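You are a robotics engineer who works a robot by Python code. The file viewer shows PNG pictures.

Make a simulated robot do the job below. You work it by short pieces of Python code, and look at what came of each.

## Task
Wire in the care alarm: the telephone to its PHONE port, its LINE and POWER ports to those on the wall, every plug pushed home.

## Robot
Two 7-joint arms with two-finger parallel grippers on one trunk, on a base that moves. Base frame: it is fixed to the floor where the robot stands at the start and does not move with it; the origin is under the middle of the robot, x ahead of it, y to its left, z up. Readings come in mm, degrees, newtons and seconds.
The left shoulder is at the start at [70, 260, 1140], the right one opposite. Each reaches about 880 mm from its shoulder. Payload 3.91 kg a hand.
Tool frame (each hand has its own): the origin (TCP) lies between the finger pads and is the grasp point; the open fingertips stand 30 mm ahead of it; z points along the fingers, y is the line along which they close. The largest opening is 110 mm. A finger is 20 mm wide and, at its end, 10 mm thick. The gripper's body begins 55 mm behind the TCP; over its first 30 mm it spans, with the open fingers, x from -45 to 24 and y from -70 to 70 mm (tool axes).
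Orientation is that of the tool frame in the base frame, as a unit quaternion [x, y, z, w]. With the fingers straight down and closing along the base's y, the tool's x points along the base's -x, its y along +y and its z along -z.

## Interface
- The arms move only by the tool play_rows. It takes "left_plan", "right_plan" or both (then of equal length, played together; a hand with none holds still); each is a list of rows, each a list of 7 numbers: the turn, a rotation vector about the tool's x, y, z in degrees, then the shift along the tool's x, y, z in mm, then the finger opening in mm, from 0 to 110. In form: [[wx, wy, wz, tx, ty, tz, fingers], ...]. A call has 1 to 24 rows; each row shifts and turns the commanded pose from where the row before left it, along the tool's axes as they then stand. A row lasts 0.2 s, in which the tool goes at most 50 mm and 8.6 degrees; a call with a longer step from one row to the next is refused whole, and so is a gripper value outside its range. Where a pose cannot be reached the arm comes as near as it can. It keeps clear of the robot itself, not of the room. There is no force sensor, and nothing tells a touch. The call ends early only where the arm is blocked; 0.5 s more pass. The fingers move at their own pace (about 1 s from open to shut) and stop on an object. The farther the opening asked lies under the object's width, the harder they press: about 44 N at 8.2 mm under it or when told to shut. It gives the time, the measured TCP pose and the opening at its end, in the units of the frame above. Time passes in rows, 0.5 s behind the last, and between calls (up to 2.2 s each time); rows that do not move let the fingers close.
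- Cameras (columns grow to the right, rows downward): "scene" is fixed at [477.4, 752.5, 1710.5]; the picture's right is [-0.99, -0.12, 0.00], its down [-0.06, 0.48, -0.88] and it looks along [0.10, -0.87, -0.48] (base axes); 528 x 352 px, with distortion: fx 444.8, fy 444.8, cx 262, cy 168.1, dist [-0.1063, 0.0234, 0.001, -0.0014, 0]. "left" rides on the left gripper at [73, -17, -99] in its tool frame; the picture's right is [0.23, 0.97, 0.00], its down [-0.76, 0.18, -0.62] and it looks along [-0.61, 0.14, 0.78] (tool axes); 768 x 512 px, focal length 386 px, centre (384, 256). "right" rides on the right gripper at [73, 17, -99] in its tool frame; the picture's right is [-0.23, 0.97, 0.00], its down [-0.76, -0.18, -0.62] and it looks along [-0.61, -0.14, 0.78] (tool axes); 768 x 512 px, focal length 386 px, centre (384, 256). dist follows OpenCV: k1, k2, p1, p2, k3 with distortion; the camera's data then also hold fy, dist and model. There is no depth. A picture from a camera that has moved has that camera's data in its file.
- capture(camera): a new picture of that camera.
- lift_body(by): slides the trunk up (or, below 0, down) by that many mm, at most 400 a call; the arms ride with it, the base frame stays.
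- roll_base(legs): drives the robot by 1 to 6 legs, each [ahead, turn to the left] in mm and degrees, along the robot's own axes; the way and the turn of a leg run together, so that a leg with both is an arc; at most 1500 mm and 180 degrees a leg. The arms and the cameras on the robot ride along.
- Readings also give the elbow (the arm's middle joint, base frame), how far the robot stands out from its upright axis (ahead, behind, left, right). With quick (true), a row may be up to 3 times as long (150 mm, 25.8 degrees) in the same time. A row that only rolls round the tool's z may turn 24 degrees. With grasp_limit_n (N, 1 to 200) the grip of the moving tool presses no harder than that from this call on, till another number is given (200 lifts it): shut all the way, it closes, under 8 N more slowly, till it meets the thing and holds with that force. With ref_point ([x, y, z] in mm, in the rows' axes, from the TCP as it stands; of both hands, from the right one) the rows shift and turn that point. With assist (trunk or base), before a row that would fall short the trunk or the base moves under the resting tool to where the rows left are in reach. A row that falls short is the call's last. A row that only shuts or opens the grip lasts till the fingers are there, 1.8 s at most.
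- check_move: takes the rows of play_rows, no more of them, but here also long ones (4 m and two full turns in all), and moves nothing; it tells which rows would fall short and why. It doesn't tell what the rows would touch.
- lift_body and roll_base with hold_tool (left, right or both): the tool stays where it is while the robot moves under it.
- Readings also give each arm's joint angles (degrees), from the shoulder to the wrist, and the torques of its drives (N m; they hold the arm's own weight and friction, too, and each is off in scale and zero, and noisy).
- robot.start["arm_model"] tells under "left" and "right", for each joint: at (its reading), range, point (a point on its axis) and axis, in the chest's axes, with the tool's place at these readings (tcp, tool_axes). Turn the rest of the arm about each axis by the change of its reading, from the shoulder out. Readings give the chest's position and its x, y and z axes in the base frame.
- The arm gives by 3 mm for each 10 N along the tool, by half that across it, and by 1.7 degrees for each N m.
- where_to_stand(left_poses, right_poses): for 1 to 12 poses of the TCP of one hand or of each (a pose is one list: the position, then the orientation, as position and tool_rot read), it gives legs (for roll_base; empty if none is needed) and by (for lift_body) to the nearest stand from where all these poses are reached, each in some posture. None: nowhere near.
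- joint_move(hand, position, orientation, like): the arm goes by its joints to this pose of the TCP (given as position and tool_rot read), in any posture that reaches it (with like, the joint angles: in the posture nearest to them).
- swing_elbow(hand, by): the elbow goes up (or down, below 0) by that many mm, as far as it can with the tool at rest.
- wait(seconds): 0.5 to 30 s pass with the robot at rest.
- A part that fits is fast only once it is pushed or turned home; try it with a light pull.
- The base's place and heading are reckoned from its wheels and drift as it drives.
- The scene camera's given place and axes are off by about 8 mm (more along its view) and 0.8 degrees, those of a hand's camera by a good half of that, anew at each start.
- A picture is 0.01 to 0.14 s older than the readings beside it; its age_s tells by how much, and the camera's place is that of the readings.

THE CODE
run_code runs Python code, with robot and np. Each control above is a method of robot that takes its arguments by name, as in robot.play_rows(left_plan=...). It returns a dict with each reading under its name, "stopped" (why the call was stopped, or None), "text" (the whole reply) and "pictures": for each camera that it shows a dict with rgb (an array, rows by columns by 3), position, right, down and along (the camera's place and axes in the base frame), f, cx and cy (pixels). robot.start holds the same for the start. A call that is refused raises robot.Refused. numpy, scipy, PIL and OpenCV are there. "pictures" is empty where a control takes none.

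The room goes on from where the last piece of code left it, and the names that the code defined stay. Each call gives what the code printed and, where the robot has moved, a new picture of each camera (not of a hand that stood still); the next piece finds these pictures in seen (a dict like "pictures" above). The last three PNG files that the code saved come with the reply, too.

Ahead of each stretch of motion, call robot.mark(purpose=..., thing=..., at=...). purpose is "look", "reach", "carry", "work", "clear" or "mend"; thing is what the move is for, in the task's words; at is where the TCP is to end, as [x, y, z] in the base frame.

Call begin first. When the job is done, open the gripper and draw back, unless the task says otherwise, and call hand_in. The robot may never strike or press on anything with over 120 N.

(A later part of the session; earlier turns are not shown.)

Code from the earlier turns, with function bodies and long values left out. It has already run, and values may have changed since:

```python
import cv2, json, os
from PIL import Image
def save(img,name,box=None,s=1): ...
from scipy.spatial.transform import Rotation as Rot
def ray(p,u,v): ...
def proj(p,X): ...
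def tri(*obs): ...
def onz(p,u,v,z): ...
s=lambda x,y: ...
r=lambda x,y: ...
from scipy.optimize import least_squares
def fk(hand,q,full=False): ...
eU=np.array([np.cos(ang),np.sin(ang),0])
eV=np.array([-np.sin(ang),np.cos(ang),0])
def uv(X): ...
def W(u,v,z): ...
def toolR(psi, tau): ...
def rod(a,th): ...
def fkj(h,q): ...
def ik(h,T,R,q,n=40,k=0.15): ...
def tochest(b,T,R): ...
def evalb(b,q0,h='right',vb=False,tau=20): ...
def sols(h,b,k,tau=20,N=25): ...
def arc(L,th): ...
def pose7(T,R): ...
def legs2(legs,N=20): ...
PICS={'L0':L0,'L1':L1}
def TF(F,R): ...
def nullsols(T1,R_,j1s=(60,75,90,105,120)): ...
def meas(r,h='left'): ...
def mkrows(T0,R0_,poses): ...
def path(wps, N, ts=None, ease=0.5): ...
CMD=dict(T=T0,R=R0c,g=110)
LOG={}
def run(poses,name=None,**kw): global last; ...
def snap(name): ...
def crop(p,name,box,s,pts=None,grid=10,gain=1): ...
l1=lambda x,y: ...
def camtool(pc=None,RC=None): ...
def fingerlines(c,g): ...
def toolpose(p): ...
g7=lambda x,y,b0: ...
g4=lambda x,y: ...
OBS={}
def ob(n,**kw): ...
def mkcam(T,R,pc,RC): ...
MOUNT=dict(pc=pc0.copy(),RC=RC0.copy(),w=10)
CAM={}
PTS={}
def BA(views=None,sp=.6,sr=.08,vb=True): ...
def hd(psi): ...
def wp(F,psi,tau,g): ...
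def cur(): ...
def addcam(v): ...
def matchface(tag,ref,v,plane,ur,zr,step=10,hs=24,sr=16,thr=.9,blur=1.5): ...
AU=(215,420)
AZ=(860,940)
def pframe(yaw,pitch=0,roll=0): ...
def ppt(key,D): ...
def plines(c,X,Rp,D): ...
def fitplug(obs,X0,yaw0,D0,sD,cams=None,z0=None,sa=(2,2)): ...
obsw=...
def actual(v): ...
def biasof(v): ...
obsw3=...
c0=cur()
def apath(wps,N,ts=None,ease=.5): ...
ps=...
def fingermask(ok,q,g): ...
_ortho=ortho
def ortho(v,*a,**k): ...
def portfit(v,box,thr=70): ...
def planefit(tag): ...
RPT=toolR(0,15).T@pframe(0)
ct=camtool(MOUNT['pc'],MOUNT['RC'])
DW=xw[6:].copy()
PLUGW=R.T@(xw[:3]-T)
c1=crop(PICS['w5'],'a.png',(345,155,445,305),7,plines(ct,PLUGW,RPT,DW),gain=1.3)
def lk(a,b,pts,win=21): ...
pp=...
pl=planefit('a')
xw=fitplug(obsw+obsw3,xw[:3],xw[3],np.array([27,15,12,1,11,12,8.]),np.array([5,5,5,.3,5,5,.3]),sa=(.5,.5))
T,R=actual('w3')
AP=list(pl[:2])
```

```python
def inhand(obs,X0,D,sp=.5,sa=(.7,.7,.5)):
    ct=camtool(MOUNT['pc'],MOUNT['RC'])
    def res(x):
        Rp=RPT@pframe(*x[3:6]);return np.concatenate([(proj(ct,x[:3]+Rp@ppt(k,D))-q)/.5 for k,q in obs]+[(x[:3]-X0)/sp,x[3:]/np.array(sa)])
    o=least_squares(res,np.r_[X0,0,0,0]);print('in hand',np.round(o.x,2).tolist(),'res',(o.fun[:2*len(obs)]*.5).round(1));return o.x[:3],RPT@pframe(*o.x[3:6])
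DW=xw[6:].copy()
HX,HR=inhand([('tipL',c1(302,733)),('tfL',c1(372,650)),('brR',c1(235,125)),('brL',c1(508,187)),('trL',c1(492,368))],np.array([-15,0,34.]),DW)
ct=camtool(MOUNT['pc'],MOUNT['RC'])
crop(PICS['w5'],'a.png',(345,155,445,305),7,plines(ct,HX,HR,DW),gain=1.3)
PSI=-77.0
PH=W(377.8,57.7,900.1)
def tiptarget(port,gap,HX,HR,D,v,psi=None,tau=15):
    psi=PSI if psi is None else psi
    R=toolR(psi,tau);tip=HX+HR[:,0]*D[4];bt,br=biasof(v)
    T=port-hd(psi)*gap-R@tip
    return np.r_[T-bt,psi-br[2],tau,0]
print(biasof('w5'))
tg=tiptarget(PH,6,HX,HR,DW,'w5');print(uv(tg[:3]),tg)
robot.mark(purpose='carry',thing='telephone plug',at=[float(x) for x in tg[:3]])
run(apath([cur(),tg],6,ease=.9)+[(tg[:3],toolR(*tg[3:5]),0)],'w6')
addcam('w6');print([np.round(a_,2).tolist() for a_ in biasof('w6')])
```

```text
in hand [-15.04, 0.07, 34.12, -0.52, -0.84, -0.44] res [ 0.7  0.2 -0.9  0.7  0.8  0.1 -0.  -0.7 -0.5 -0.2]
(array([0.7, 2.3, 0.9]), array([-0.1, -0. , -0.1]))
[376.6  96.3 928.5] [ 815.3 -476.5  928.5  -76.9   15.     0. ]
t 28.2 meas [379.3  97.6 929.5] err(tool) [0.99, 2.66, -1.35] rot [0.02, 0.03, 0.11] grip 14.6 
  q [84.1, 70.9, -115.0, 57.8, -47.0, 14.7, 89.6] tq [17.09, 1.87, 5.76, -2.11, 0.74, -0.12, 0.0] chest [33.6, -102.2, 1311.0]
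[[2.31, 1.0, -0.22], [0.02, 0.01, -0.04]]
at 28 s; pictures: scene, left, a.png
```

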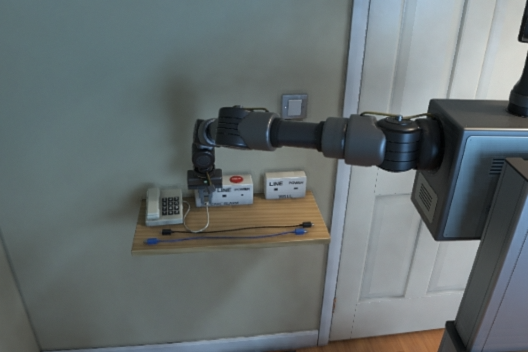

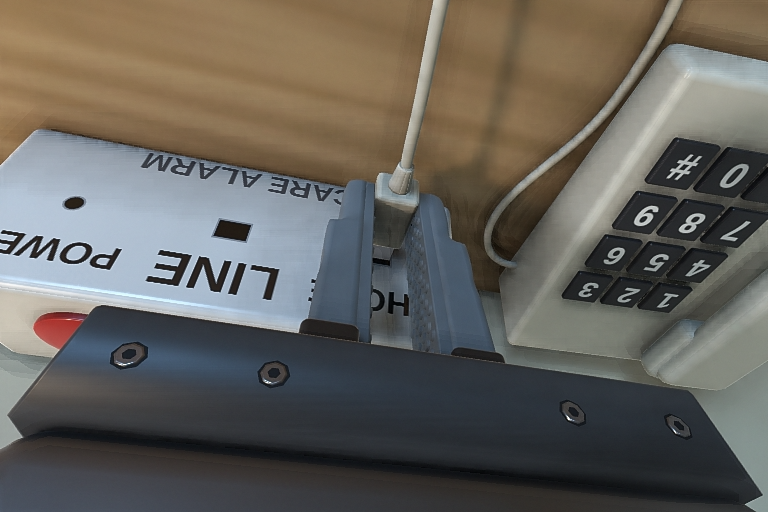

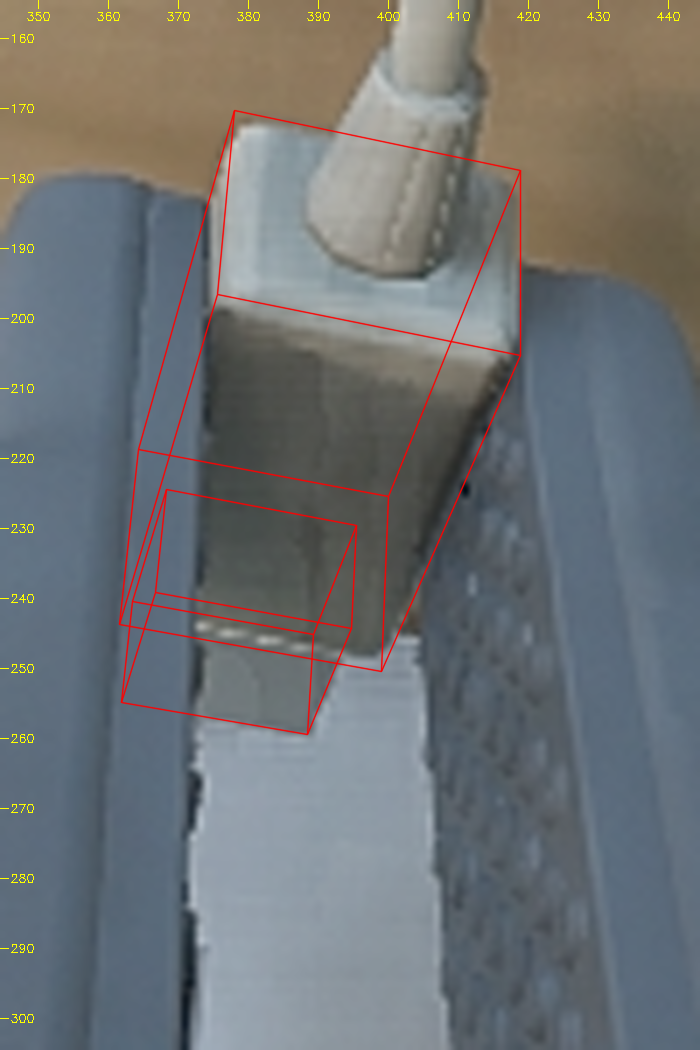

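```python
AP=[57,-.003]
matchface('a','w1','w6',AP,AU,AZ,step=4,sr=12);matchface('a','w5','w6',AP,AU,AZ,step=5,sr=12)
ob('aPOWER',w6=portfit('w6',(59,192,90,215)));ob('aLINE',w6=portfit('w6',(208,215,257,246)))
for n in('wtf+','wtf-','wtr+','wtip+','wtip-'): OBS['s_x'+n]=OBS.pop(n)
BA();pl=planefit('a')
def portlines(c,X,w,h,psi=None):
    psi=PSI if psi is None else psi;s_=hd(psi+90);z=np.array([0,0,1.])
    return [proj(c,np.array([X+a*w/2*s_+b_*h/2*z for a,b_ in((-1,-1),(1,-1),(1,1),(-1,1),(-1,-1))]))]
def tipnow(v,HX,HR,D):
    T,R=actual(v);return T+R@(HX+HR[:,0]*D[4]),R@HR
PH=2*PTS['aLINE']-PTS['aPOWER'];print('PH',np.round(uv(PH),2).tolist())
tp_,Rp=tipnow('w6',HX,HR,DW);print('tip',np.round(uv(tp_),2).tolist(),Rot.from_matrix(Rp).as_euler('ZYX',degrees=True),biasof('w6'))
ct=camtool(MOUNT['pc'],MOUNT['RC'])
c1=crop(PICS['w6'],'a.png',(355,225,415,285),14,portlines(CAM['w6'],PH,13.4,9.4),gain=1.5)
c2=crop(PICS['w6'],'b.png',(203,200,263,260),14,portlines(CAM['w6'],PTS['aLINE'],13.4,9.4),gain=1.5)
crop(PICS['w6'],'c.png',(355,225,415,285),14,gain=1.5);
```

```text
a w1 w6 183 [2.0, -0.96]
a w5 w6 82 [1.99, -0.99]
mount [2.81, -2.34, 1.5, 0.14, -0.24, 0.24, -0.37] sd [0.22, 0.24, 0.28, 0.08, 0.09, 0.07, 0.11] pad res [0.1, 0.0, -0.1, 0.3, 0.1, -0.2, 0.0, 0.5, 2.3, 0.4, -1.9, -0.9, -3.1, 0.9, 0.8, -0.5, 2.6, 0.1] median res 0.02 N 389
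   L1 [0.24, -0.14, 0.34, -0.03, -0.11, -0.02]
   w1 [0.4, 0.42, 0.13, 0.01, -0.02, 0.04]
   w2 [0.77, -0.31, -0.25, -0.02, -0.02, -0.02]
   w3 [0.43, -0.27, -0.56, 0.01, -0.01, -0.01]
   w5 [-0.52, 0.69, -0.25, 0.04, 0.06, -0.0]
   w6 [-1.32, -0.4, 0.58, -0.02, 0.03, -0.03]
   aPOWER [253.5  57.3 899.6] [0.4 0.8 0.6] [0.3, 0.1, 0.1, 0.1, 0.1]
   aLINE [315.9  58.1 899.7] [0.3 1.1 0.8] [0.3, 0.1, 0.1, 0.2]
plane [57.0123, 0.0048, 0.0026] mad 0.13 382
PH [378.36, 58.86, 899.85]
tip [377.7, 62.04, 899.59] [-77.5   0.8  -0.5] (array([1. , 0.6, 0.4]), array([-0. ,  0. , -0.1]))
at 28 s; pictures: a.png, b.png, c.png
```

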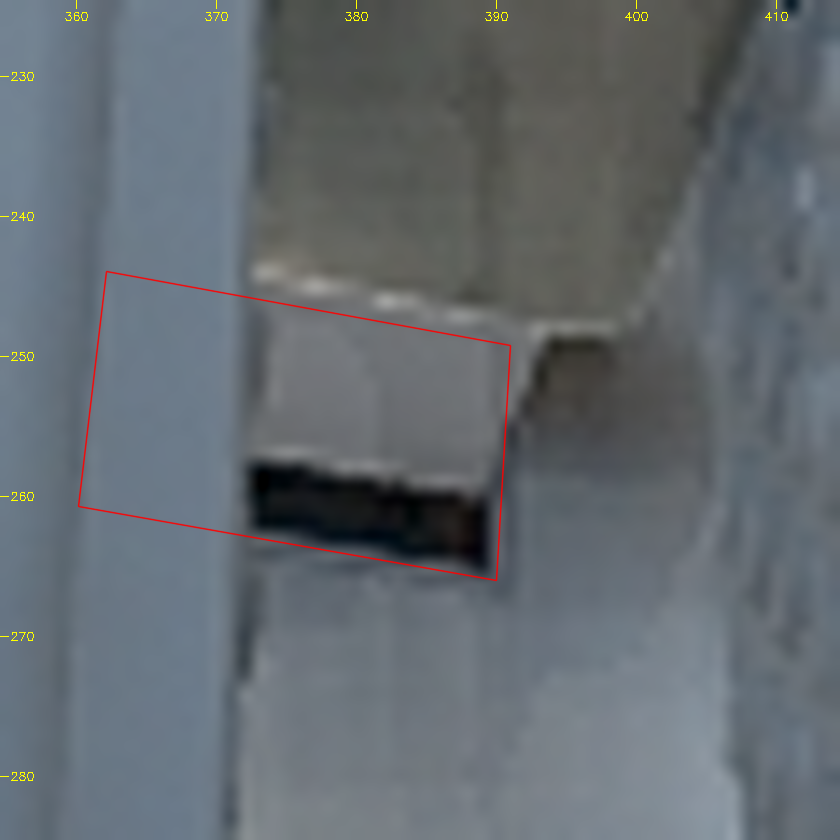

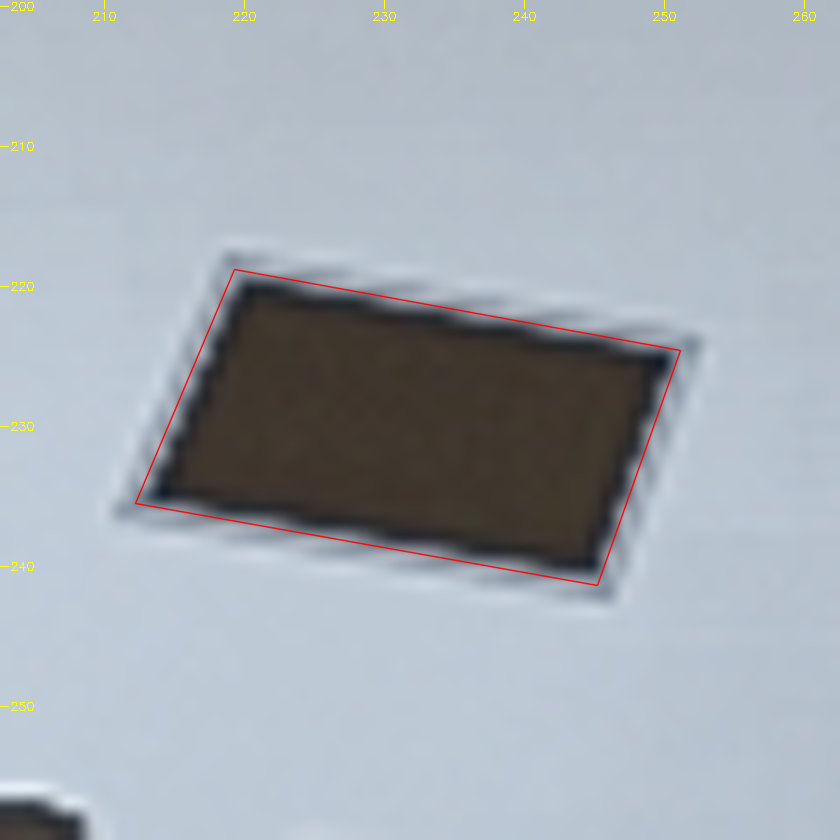

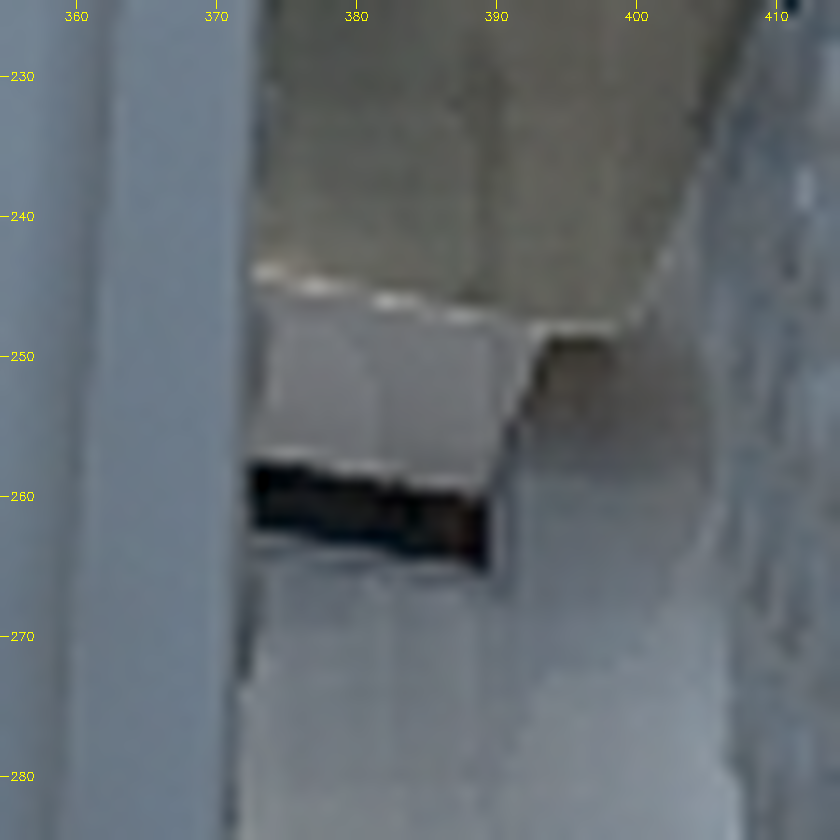

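```python
def onV(c,q,V):
    o,d=ray(c,*q);return o+d*(V-uv(o)[1])/(d@eV)
cL=[uv(onV(CAM['w6'],c2(*q),58.1)) for q in((240,278),(675,353),(600,577),(145,500))];print(np.round(cL,2).tolist())
cP=uv(onV(CAM['w6'],c1(490,575),58.3));print(cP)
PHc=W(*(cP-(cL[2]-np.mean(cL,0))));print(np.round(uv(PHc),2).tolist())
d=uv(PHc)-uv(tp_);print(np.round(d,2).tolist())
def rel(steps,g=None):
    # steps: cumulative (dU,dV,dz) from the commanded pose
    return [(CMD['T']+s_[0]*eU+s_[1]*eV+np.array([0,0,s_[2]]),CMD['R'],CMD['g'] if g is None else g) for s_ in steps]
robot.mark(purpose='work',thing='telephone plug into PHONE port',at=[float(x) for x in CMD['T']-15*eV])
run(rel([(d[0],-1,d[2]),(d[0],-2.5,d[2]),(d[0],-5,d[2]),(d[0],-8,d[2]),(d[0],-11,d[2]),(d[0],-13,d[2]),(d[0],-14,d[2])]),'w7')
addcam('w7')
crop(PICS['w7'],'a.png',(345,155,445,305),7,gain=1.3);
```

```text
[[309.47, 58.1, 895.33], [322.5, 58.1, 895.17], [322.62, 58.1, 904.13], [309.44, 58.1, 904.24]]
[385.   58.3 904. ]
[378.35, 58.3, 899.59]
[0.65, -3.74, -0.0]
t 29.8 meas [377.7  88.4 928.7] err(tool) [5.86, 0.42, -1.8] rot [-0.02, 0.19, -0.05] grip 14.6 
  q [85.6, 68.3, -119.2, 54.8, -45.5, 17.4, 91.0] tq [19.19, -0.59, 6.97, -1.74, 2.9, -0.16, -0.07] chest [35.3, -101.6, 1309.4]
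at 30 s; pictures: scene, left, a.png
```

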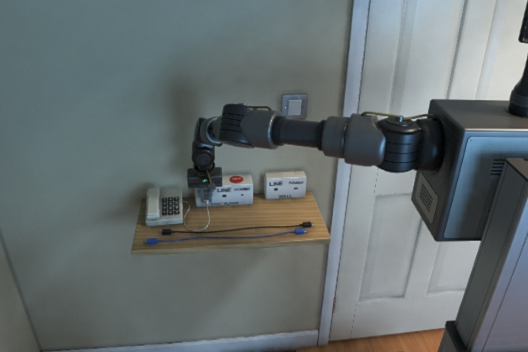

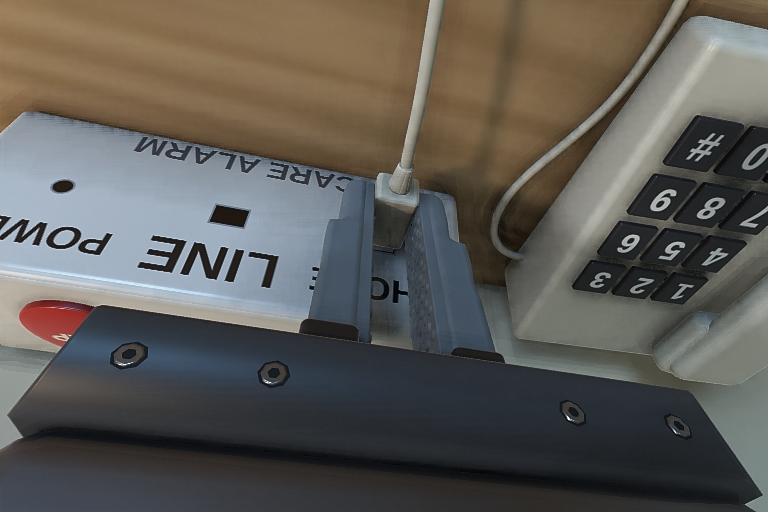

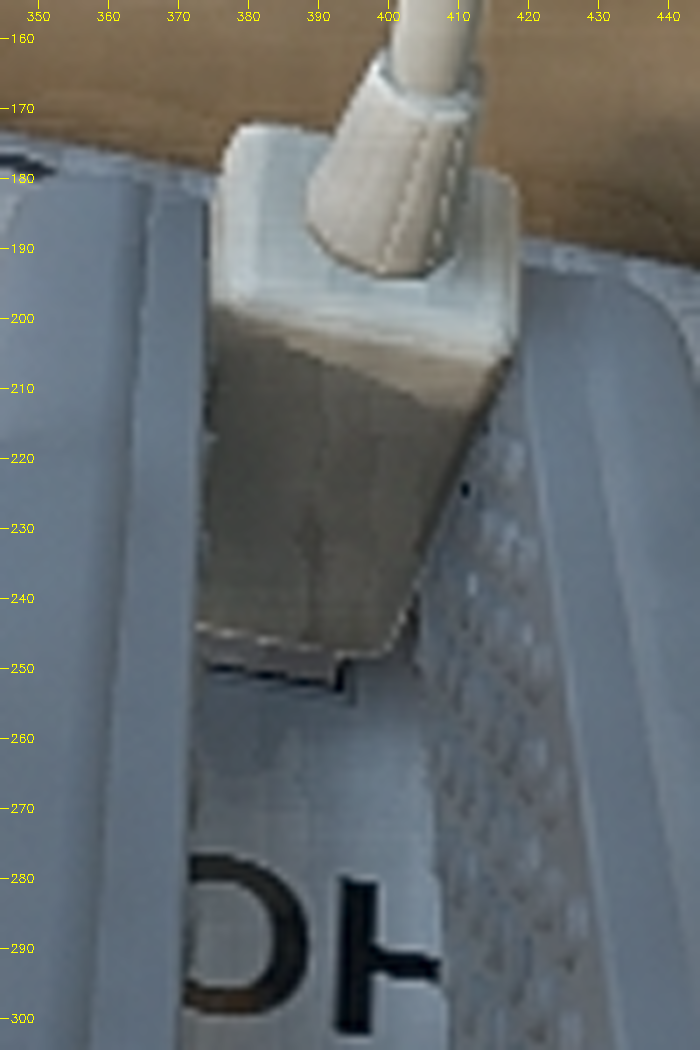

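```python
def locate(v,ref,tag='a',plane=None,ur=None,zr=None,sr=24):
    # camera pose of view v from the lettering seen in ref (whose pose is known)
    plane=plane or AP;ur=ur or AU;zr=zr or AZ
    addcam(v);c0_=CAM[v]
    for rep in range(2):
        keep=set(OBS);matchface('tmp',ref,v,plane,ur,zr,step=5,sr=sr if rep==0 else 6)
        new=[n for n in OBS if n not in keep];X=[];q=[]
        for n in new:
            o=OBS.pop(n);oo,d=ray(CAM[ref],*o[ref]);nrm=eV-plane[1]*eU;p0=W(300,plane[0],0);X.append(oo+d*((p0-oo)@nrm)/(d@nrm));q.append(o[v])
        X=np.array(X);q=np.array(q);T,R=toolpose(PICS[v])
        mk=lambda x:mkcam(T+x[:3],Rot.from_rotvec(np.radians(x[3:])).as_matrix()@R,MOUNT['pc'],MOUNT['RC'])
        o=least_squares(lambda x:np.r_[((proj(mk(x),X)-q)/.4).ravel(),x[:3]/1.5,x[3:]/.08],np.zeros(6),loss='soft_l1');CAM[v]=mk(o.x)
    print(' locate',v,np.round(o.x,2).tolist(),'res',np.median(np.abs(o.fun[:-6])*.4).round(2))
def force(v,v0):
    r_,r0=LOG[v]['r'],LOG[v0]['r'];T,R,J,pts=fkj('left',r_['left_joint angles']);Jv=J[:3]*.3
    dt=np.array(r_['left_joint torques'])-np.array(r0['left_joint torques']);w=1/np.array([1.5,1.5,.8,.6,.15,.15,.1])
    f=np.linalg.lstsq(Jv.T*w[:,None],dt*w,rcond=None)[0];f=np.array(r_['chest axes']).T@f
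    print(' force U,V,z',np.array([f@eU,f@eV,f[2]]),'dtq',dt)
locate('w7','w6');tp_,Rp=tipnow('w7',HX,HR,DW);print('tip-port',np.round(uv(tp_)-uv(PHc),2).tolist(),Rot.from_matrix(Rp).as_euler('ZYX',degrees=True));force('w7','w6')
```

```text
tmp w6 w7 105 [1.13, -0.04]
tmp w6 w7 125 [-0.0, -0.01]
 locate w7 [-1.23, -1.1, -0.78, 0.0, 0.17, 0.02] res 0.02
tip-port [-0.44, -5.56, -0.18] [-77.3   1.   -0.4]
 force U,V,z [ 0.4 -9.7 -4.8] dtq [ 2.1 -2.5  1.2  0.4  2.2 -0.  -0.1]
at 30 s; pictures: none, as the robot has not moved
```

```python
run(rel([(.1,-2,0),(.2,-4.5,0),(.3,-7,0),(.3,-9,0),(.3,-10,0)]),'w8')
locate('w8','w6');tp_,Rp=tipnow('w8',HX,HR,DW);print('tip-port',np.round(uv(tp_)-uv(PHc),2).tolist(),Rot.from_matrix(Rp).as_euler('ZYX',degrees=True));force('w8','w6')
crop(PICS['w8'],'a.png',(345,155,445,305),7,gain=1.3);
```

```text
t 31.0 meas [378.8  82.1 929.5] err(tool) [9.26, 1.22, -3.42] rot [0.24, 0.88, 0.01] grip 14.6 
  q [85.2, 66.2, -119.6, 51.2, -46.3, 19.5, 90.5] tq [25.08, -2.71, 9.88, -3.48, 6.5, -0.71, -0.07] chest [33.3, -100.1, 1309.1]
tmp w6 w8 100 [0.72, -1.0]
tmp w6 w8 121 [-0.0, 0.01]
 locate w8 [-0.74, -0.93, 0.49, -0.01, 0.04, -0.11] res 0.03
tip-port [-0.04, -11.18, -0.18] [-77.3   1.8  -0.6]
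 force U,V,z [  4.  -23.4  -3.1] dtq [ 8.  -4.6  4.1 -1.4  5.8 -0.6 -0.1]
at 31 s; pictures: scene, left, a.png
```

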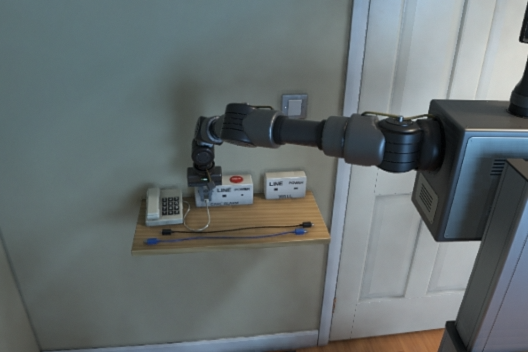

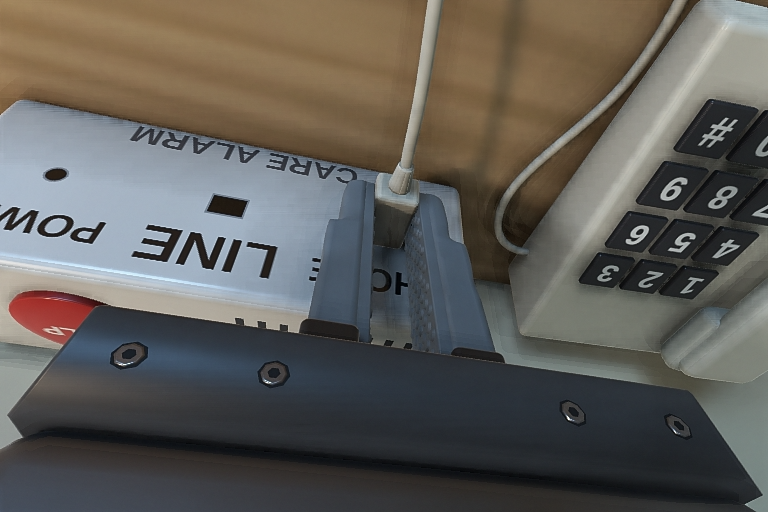

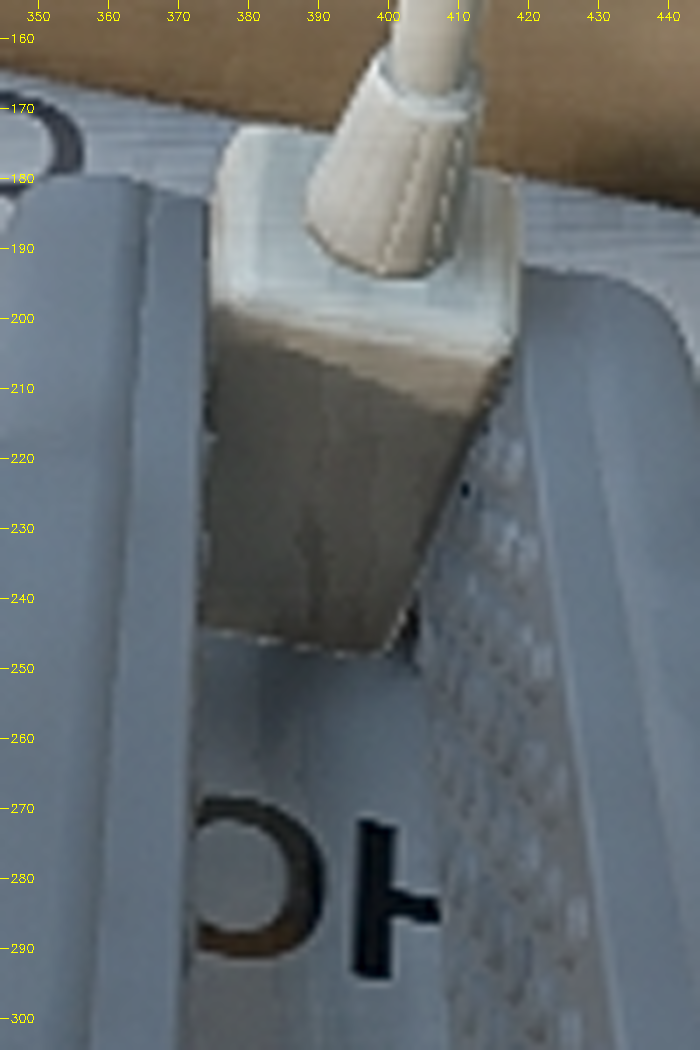

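```python
def status(v,ref,port,HX,HR,D,v0=None,**kw):
    locate(v,ref,**kw);tp_,Rp=tipnow(v,HX,HR,D);print(' tip-port',np.round(uv(tp_)-uv(port),2).tolist(),Rot.from_matrix(Rp).as_euler('ZYX',degrees=True));force(v,v0 or ref);return uv(tp_)-uv(port)
run(rel([(0,-1.5,0),(0,-3,0)]),'w9')
status('w9','w6',PHc,HX,HR,DW)
crop(PICS['w9'],'a.png',(345,155,445,305),7,gain=1.3);
```

```text
t 31.5 meas [378.8  82.  929.6] err(tool) [12.08, 1.23, -4.13] rot [0.25, 1.29, -0.16] grip 14.6 
  q [85.1, 65.8, -119.7, 50.6, -46.6, 19.9, 90.4] tq [26.56, -4.27, 11.62, -3.57, 7.88, -0.74, -0.08] chest [33.1, -99.6, 1309.1]
tmp w6 w9 103 [-0.35, -1.06]
tmp w6 w9 121 [-0.0, 0.01]
 locate w9 [0.07, -1.74, -0.14, -0.01, -0.01, -0.08] res 0.03
 tip-port [-0.05, -11.27, -0.22] [-77.3   2.   -0.6]
 force U,V,z [  4.3 -28.9  -3.4] dtq [ 9.5 -6.1  5.9 -1.5  7.1 -0.6 -0.1]
at 31 s; pictures: scene, a.png
```

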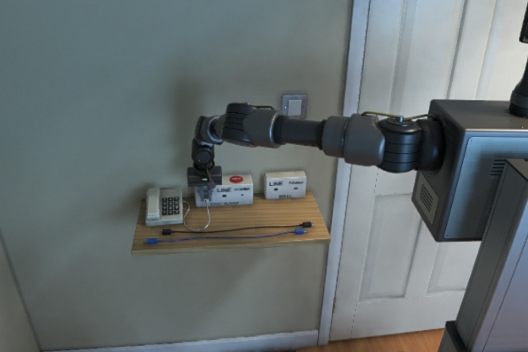

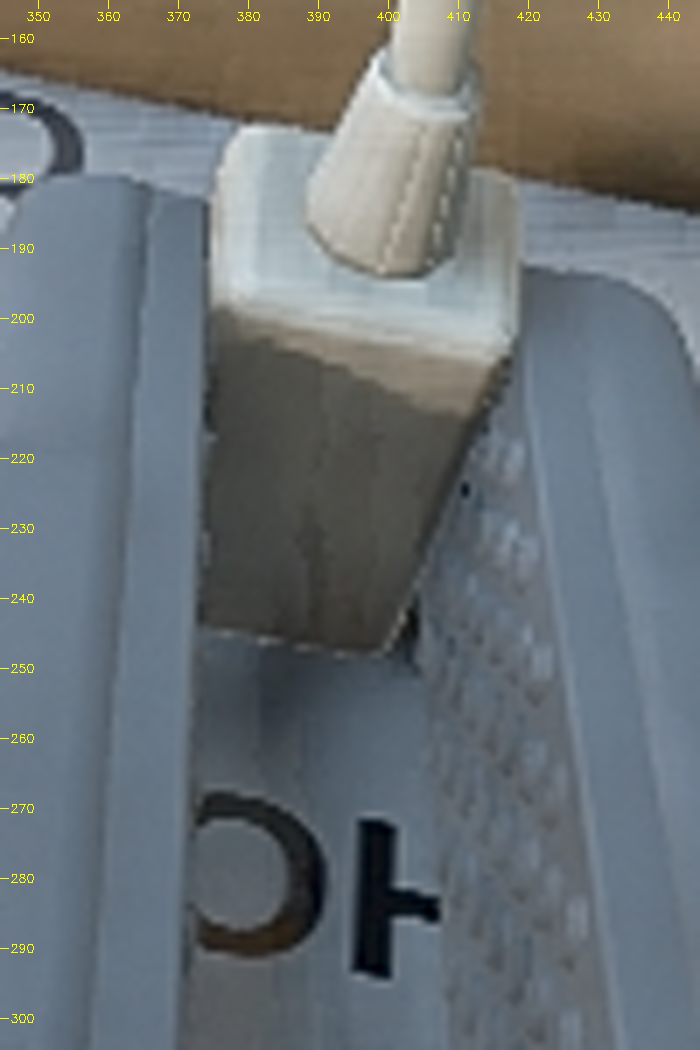

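```python
robot.mark(purpose='work',thing='light pull on telephone plug',at=[float(x) for x in CMD['T']+14*eV])
run(rel([(0,4,0),(0,9,0),(0,13,0),(0,14.5,0),(0,14.5,0)]),'w10')
status('w10','w6',PHc,HX,HR,DW)
crop(PICS['w10'],'a.png',(345,155,445,305),7,gain=1.3);
```

```text
t 32.7 meas [380.1  82.7 927.9] err(tool) [-0.9, 2.58, 0.83] rot [-0.1, -0.48, 0.03] grip 14.6 
  q [85.3, 68.6, -118.3, 54.9, -45.2, 16.9, 90.8] tq [14.74, 3.01, 3.54, -1.29, -1.1, 0.55, -0.17] chest [36.0, -104.2, 1309.9]
tmp w6 w10 101 [1.17, 0.29]
tmp w6 w10 121 [-0.0, -0.0]
 locate w10 [-1.21, -0.82, -0.63, 0.03, 0.02, -0.04] res 0.02
 tip-port [-0.1, -11.14, -0.12] [-77.4   0.4  -0.4]
 force U,V,z [-3.2  7.7  0.8] dtq [-2.3  1.1 -2.2  0.8 -1.8  0.7 -0.2]
at 33 s; pictures: scene, right, a.png
```

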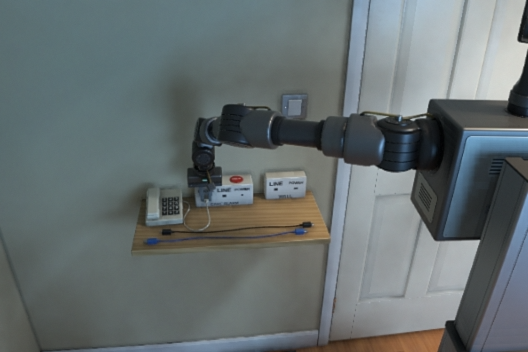

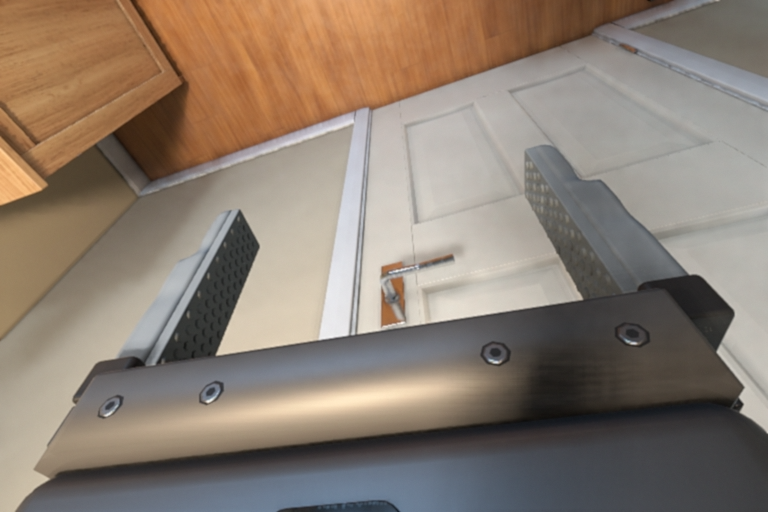

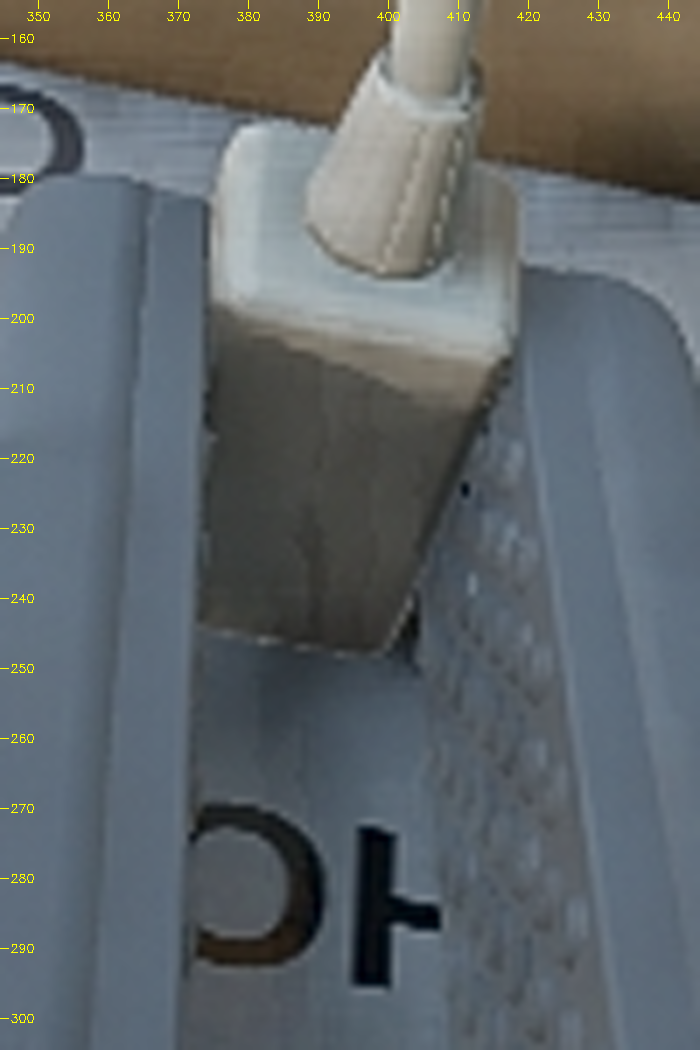

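```python
crop(seen['scene'],'a.png',(125,165,335,260),6,grid=20,gain=1.3)
c4=crop(PICS['w3'],'b.png',(60,205,225,325),7,gain=1.6)
c5=crop(PICS['L1'],'c.png',(595,110,675,160),14,gain=1.3)
c3=lambda x,y:((x+.5)/7-.5+110,(y+.5)/7-.5+140)
```

```text
at 33 s; pictures: a.png, b.png, c.png
```

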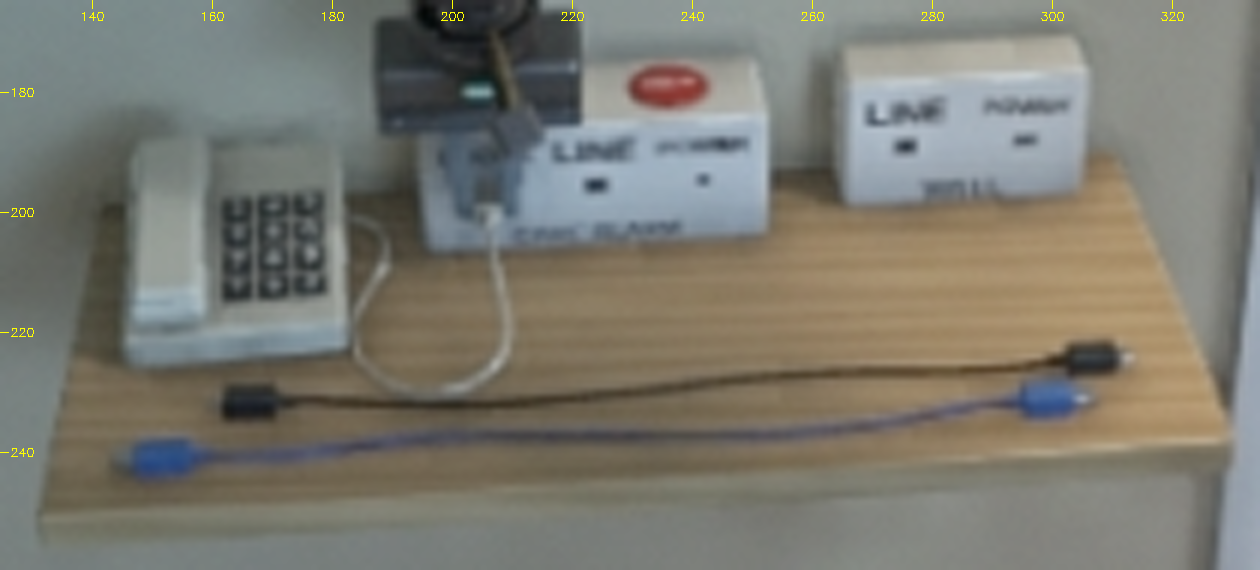

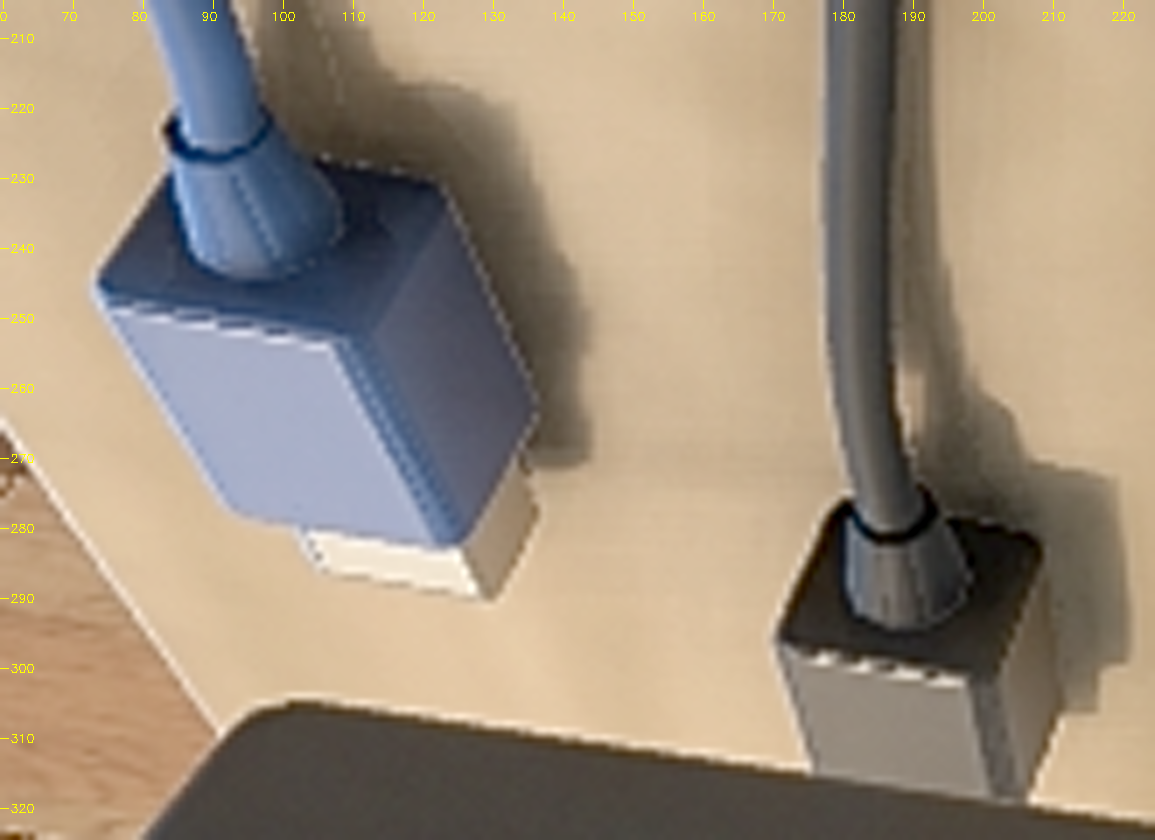

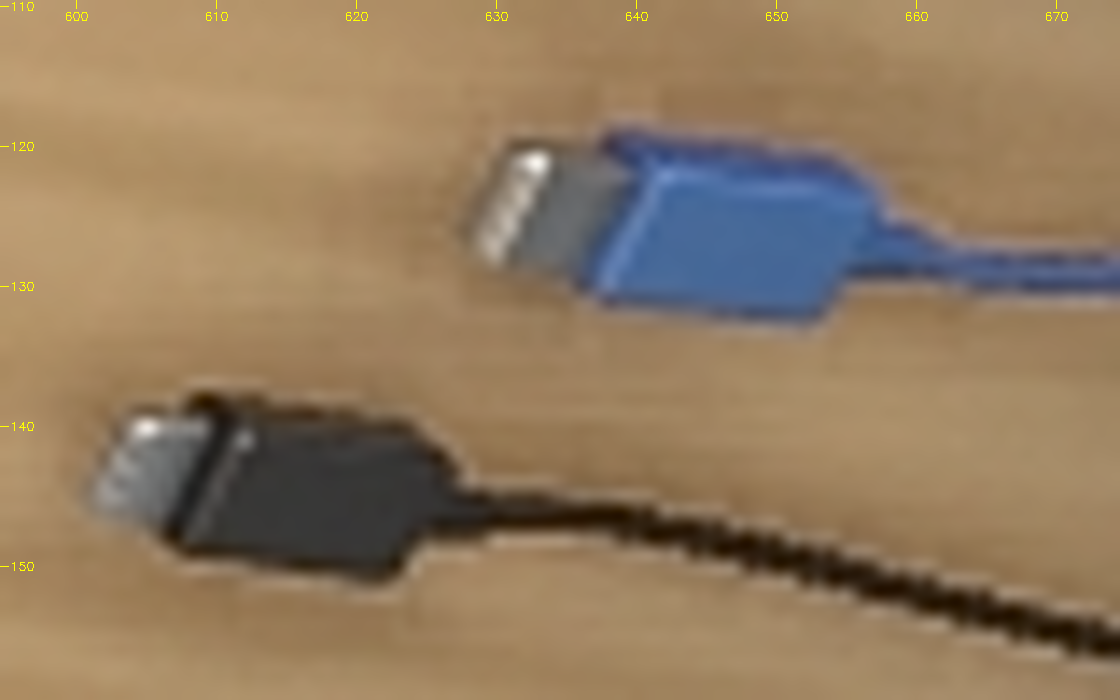

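```python
obsb=[('w2','trR',c3(118,262)),('w2','trL',c3(295,305)),('w2','tfR',c3(180,468)),('w2','tfL',c3(335,503)),('w2','tipR',c3(222,548)),('w2','tipL',c3(365,577)),('w2','tipbL',c3(404,516)),('w2','brL',c3(378,200)),('w2','bfL',c3(414,405)),
 ('w3','trR',c4(112,310)),('w3','trL',c4(332,347)),('w3','tfR',c4(235,510)),('w3','tfL',c4(432,543)),('w3','tipR',c4(320,572)),('w3','tipL',c4(492,602)),('w3','tipbL',c4(540,515)),('w3','brL',c4(440,185)),('w3','bfL',c4(538,415)),
 ('L1','tfR',c5(660,175)),('L1','tfL',c5(605,295)),('L1','trL',c5(815,318)),('L1','tipR',c5(537,160))]
xb=fitplug(obsb,W(82,240,866),-168,DW,np.array([.5,.5,.5,.2,.5,.3,.3]),sa=(.5,.5))
obsk=[('w2','trR',c3(620,628)),('w2','trL',c3(772,655)),('w2','tfR',c3(632,780)),('w2','tfL',c3(772,812)),('w2','brL',c3(825,550)),('w2','brR',c3(658,510)),
 ('w3','trR',c4(792,655)),('w3','trL',c4(968,682)),('w3','brL',c4(1040,540)),('w3','brR',c4(840,502)),('L1','tfR',c5(243,437)),('L1','tfL',c5(187,542)),('L1','trL',c5(388,575)),('L1','tipR',c5(147,427))]
xk=fitplug(obsk,W(52,200,866),-168,np.r_[DW[:4],12,12,4.5],np.array([.5,.5,.5,.2,2,.3,.3]),sa=(.5,.5))
ob('wLINE',L1=l1(284,841),w3=portfit('w3',(558,340,596,380)))
X,e=tri((CAM['L1'],*OBS['wLINE']['L1']),(CAM['w3'],*OBS['wLINE']['w3']));print(uv(X),e);WL=X
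print(uv(onV(CAM['L1'],l1(100,821)[1:],uv(X)[1])))
```

```text
front face centre [ 70.  242.3 865.3] ypr [-166.4    0.2    0.2] dims [27.3 15.8 13.4  1.6 11.5 11.7  7.9] 
 sd [0.3 0.1 0.2 0.3 0.4 0.4 0.3 0.3 0.2 0.1 0.3 0.2 0.2] 
 res px [ 0.  -0.4  0.1 -0.1 -0.4 -0.2  0.6  0.4  0.4 -0.7  0.4  0.  -0.1 -0.6 -0.5 -1.4 -0.1  0.6  0.2 -0.1  0.2  0.6  0.4  0.3  0.4  0.6  0.2  0.4  0.   0.4 -0.1
  0.2  0.1  0.9 -0.6 -0.7  0.9 -0.7  0.5 -1.2 -0.  -0.9  0.6 -1. ]
front face centre [ 38.8 207.2 865.5] ypr [-166.9    0.3   -0.1] dims [27.5 15.6 13.3  1.4  8.5 11.9  4.6] 
 sd [0.4 0.2 0.3 0.5 0.4 0.4 0.4 0.3 0.2 0.1 0.9 0.3 0.3] 
 res px [ 0.4 -0.8  0.1  0.5  0.5  0.1  0.4  0.1  0.1 -0.   0.4 -0.2 -0.5 -0.1  0.2  0.6 -0.5 -0.1 -0.2  0.1  0.2 -0.2  0.2 -0.1  0.2 -0.5 -0.2 -1.1]
[130.8  32.5 901.7] [0.6, 0.6]
[ 59.3  32.5 901.8]
at 33 s; pictures: none, as the robot has not moved
```

```python
robot.mark(purpose='clear',thing='telephone plug',at=[float(x) for x in CMD['T']-45*CMD['R'][:,2]])
run(rel([(0,-2.5,0)],0)+rel([(0,-2.5,0)]*2,34))
ZS=858.7
def grasp_F(x): 
    F=x[:3]-14.5*hd(x[3]);F[2]=ZS+4.6;return F
Fg=grasp_F(xb);Rg=toolR(xb[3],15);bias=np.array([1.2,1.0,.8])
robot.mark(purpose='reach',thing='LINE lead, wall end',at=[float(x) for x in TF(Fg,Rg)])
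c0=cur();up=c0.copy();up[:3]-=42*CMD['R'][:,2];up[5]=34
ps=apath([c0,up,wp(W(250,190,945),-118,15,34),wp(Fg-40*Rg[:,2]-bias,xb[3],15,32)],20,ts=[0,.2,.58,1],ease=.5);print(len(ps))
run(ps+[ps[-1]],'b1');addcam('b1');print(biasof('b1'))
c1=crop(PICS['b1'],'a.png',(335,110,445,230),8,plines(CAM['b1'],xb[:3],pframe(*xb[3:6]),xb[6:]),gain=1.3)
```

```text
t 33.7 meas [379.9  85.  928.4] err(tool) [3.63, 2.31, -0.91] rot [-0.09, 0.1, -0.04] grip 33.7 
  q [85.1, 68.0, -118.4, 54.0, -45.6, 17.5, 90.6] tq [17.91, 1.04, 5.01, -2.42, 0.73, 0.02, -0.05] chest [34.9, -103.0, 1308.6]
26
t 39.7 meas [101.2 243.2 930.3] err(tool) [-0.06, -1.26, -0.18] rot [-0.13, 0.28, -0.28] grip 31.9 
  q [91.2, 76.8, -121.1, 117.1, -52.7, -2.0, 41.5] tq [12.18, -0.59, 6.55, 0.3, 0.62, 0.28, -0.05] chest [34.7, -102.4, 1311.1]
(array([-0.1,  1.7,  0.2]), array([ 0. , -0.2,  0.2]))
at 40 s; pictures: scene, left, a.png
```

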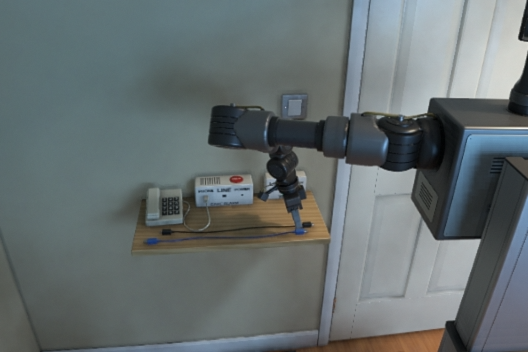

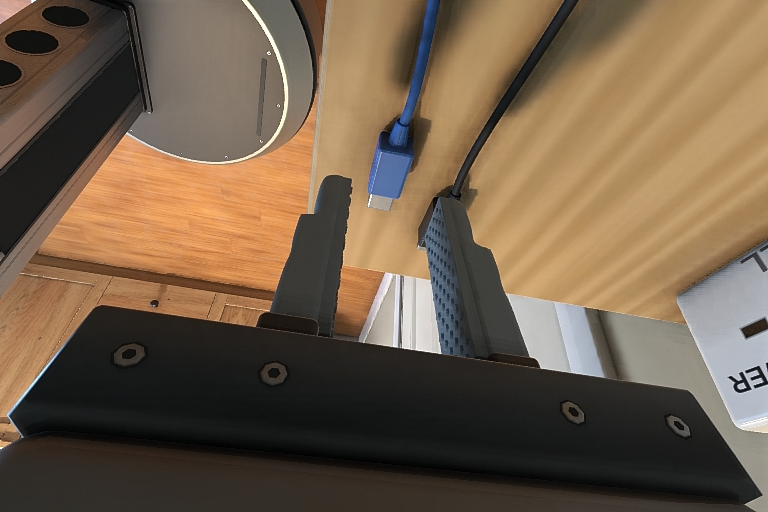

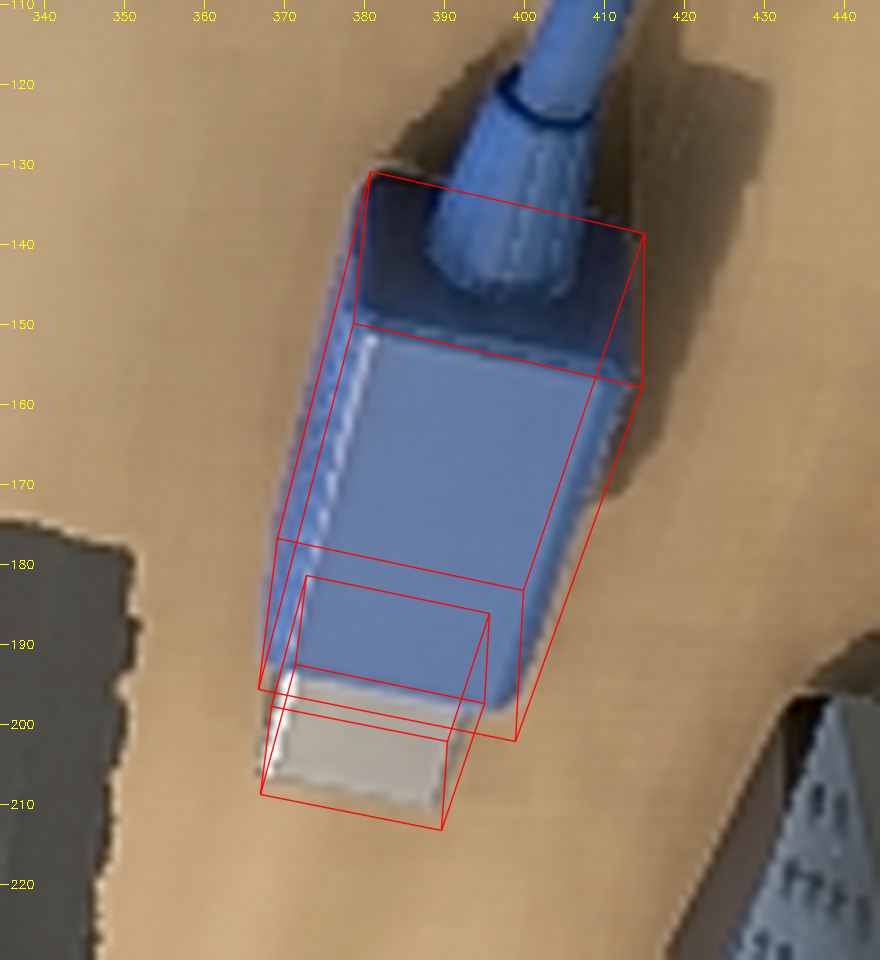

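```python
obsb1=[('b1','trR',c1(372,340)),('b1','trL',c1(610,385)),('b1','tfR',c1(292,670)),('b1','tfL',c1(497,703)),('b1','tipR',c1(260,778)),('b1','tipL',c1(437,810)),('b1','brR',c1(372,170)),('b1','brL',c1(635,235))]
xb1=fitplug(obsb1,xb[:3],xb[3],DW,np.array([.1,.1,.1,.1,.2,.1,.1]),z0=865.3,sa=(.3,.3))
Fg=grasp_F(xb1);bias=biasof('b1')[0]
ps=apath([cur(),wp(Fg-bias,xb1[3]-.2,15,30)],5,ease=.9)
run(ps+[ps[-1]],'b2');addcam('b2');print(biasof('b2'))
c1=crop(PICS['b2'],'a.png',(335,150,445,270),8,gain=1.5)
```

```text
front face centre [ 70.8 242.5 865.1] ypr [-166.4   -0.2   -0.1] dims [27.6 15.6 13.4  1.4 11.2 11.7  7.9] 
 sd [0.3 0.1 0.3 0.3 0.3 0.3 0.1 0.1 0.1 0.1 0.2 0.1 0.1] 
 res px [ 0.3 -0.6 -0.1  0.2 -0.8 -0.3 -0.1  0.8 -0.   0.1  0.6  0.6  0.6  0.2 -0.5 -0.8]
t 41.3 meas [ 93.5 242.  891.8] err(tool) [0.85, -0.88, 0.09] rot [0.02, 0.19, 0.11] grip 30.1 
  q [84.7, 73.0, -122.0, 113.5, -46.0, -4.1, 39.7] tq [13.68, 1.5, 6.23, 0.64, 0.49, 0.18, 0.01] chest [34.8, -102.2, 1311.1]
(array([0.6, 1.6, 0.4]), array([ 0.1, -0.2,  0. ]))
at 41 s; pictures: scene, left, a.png
```

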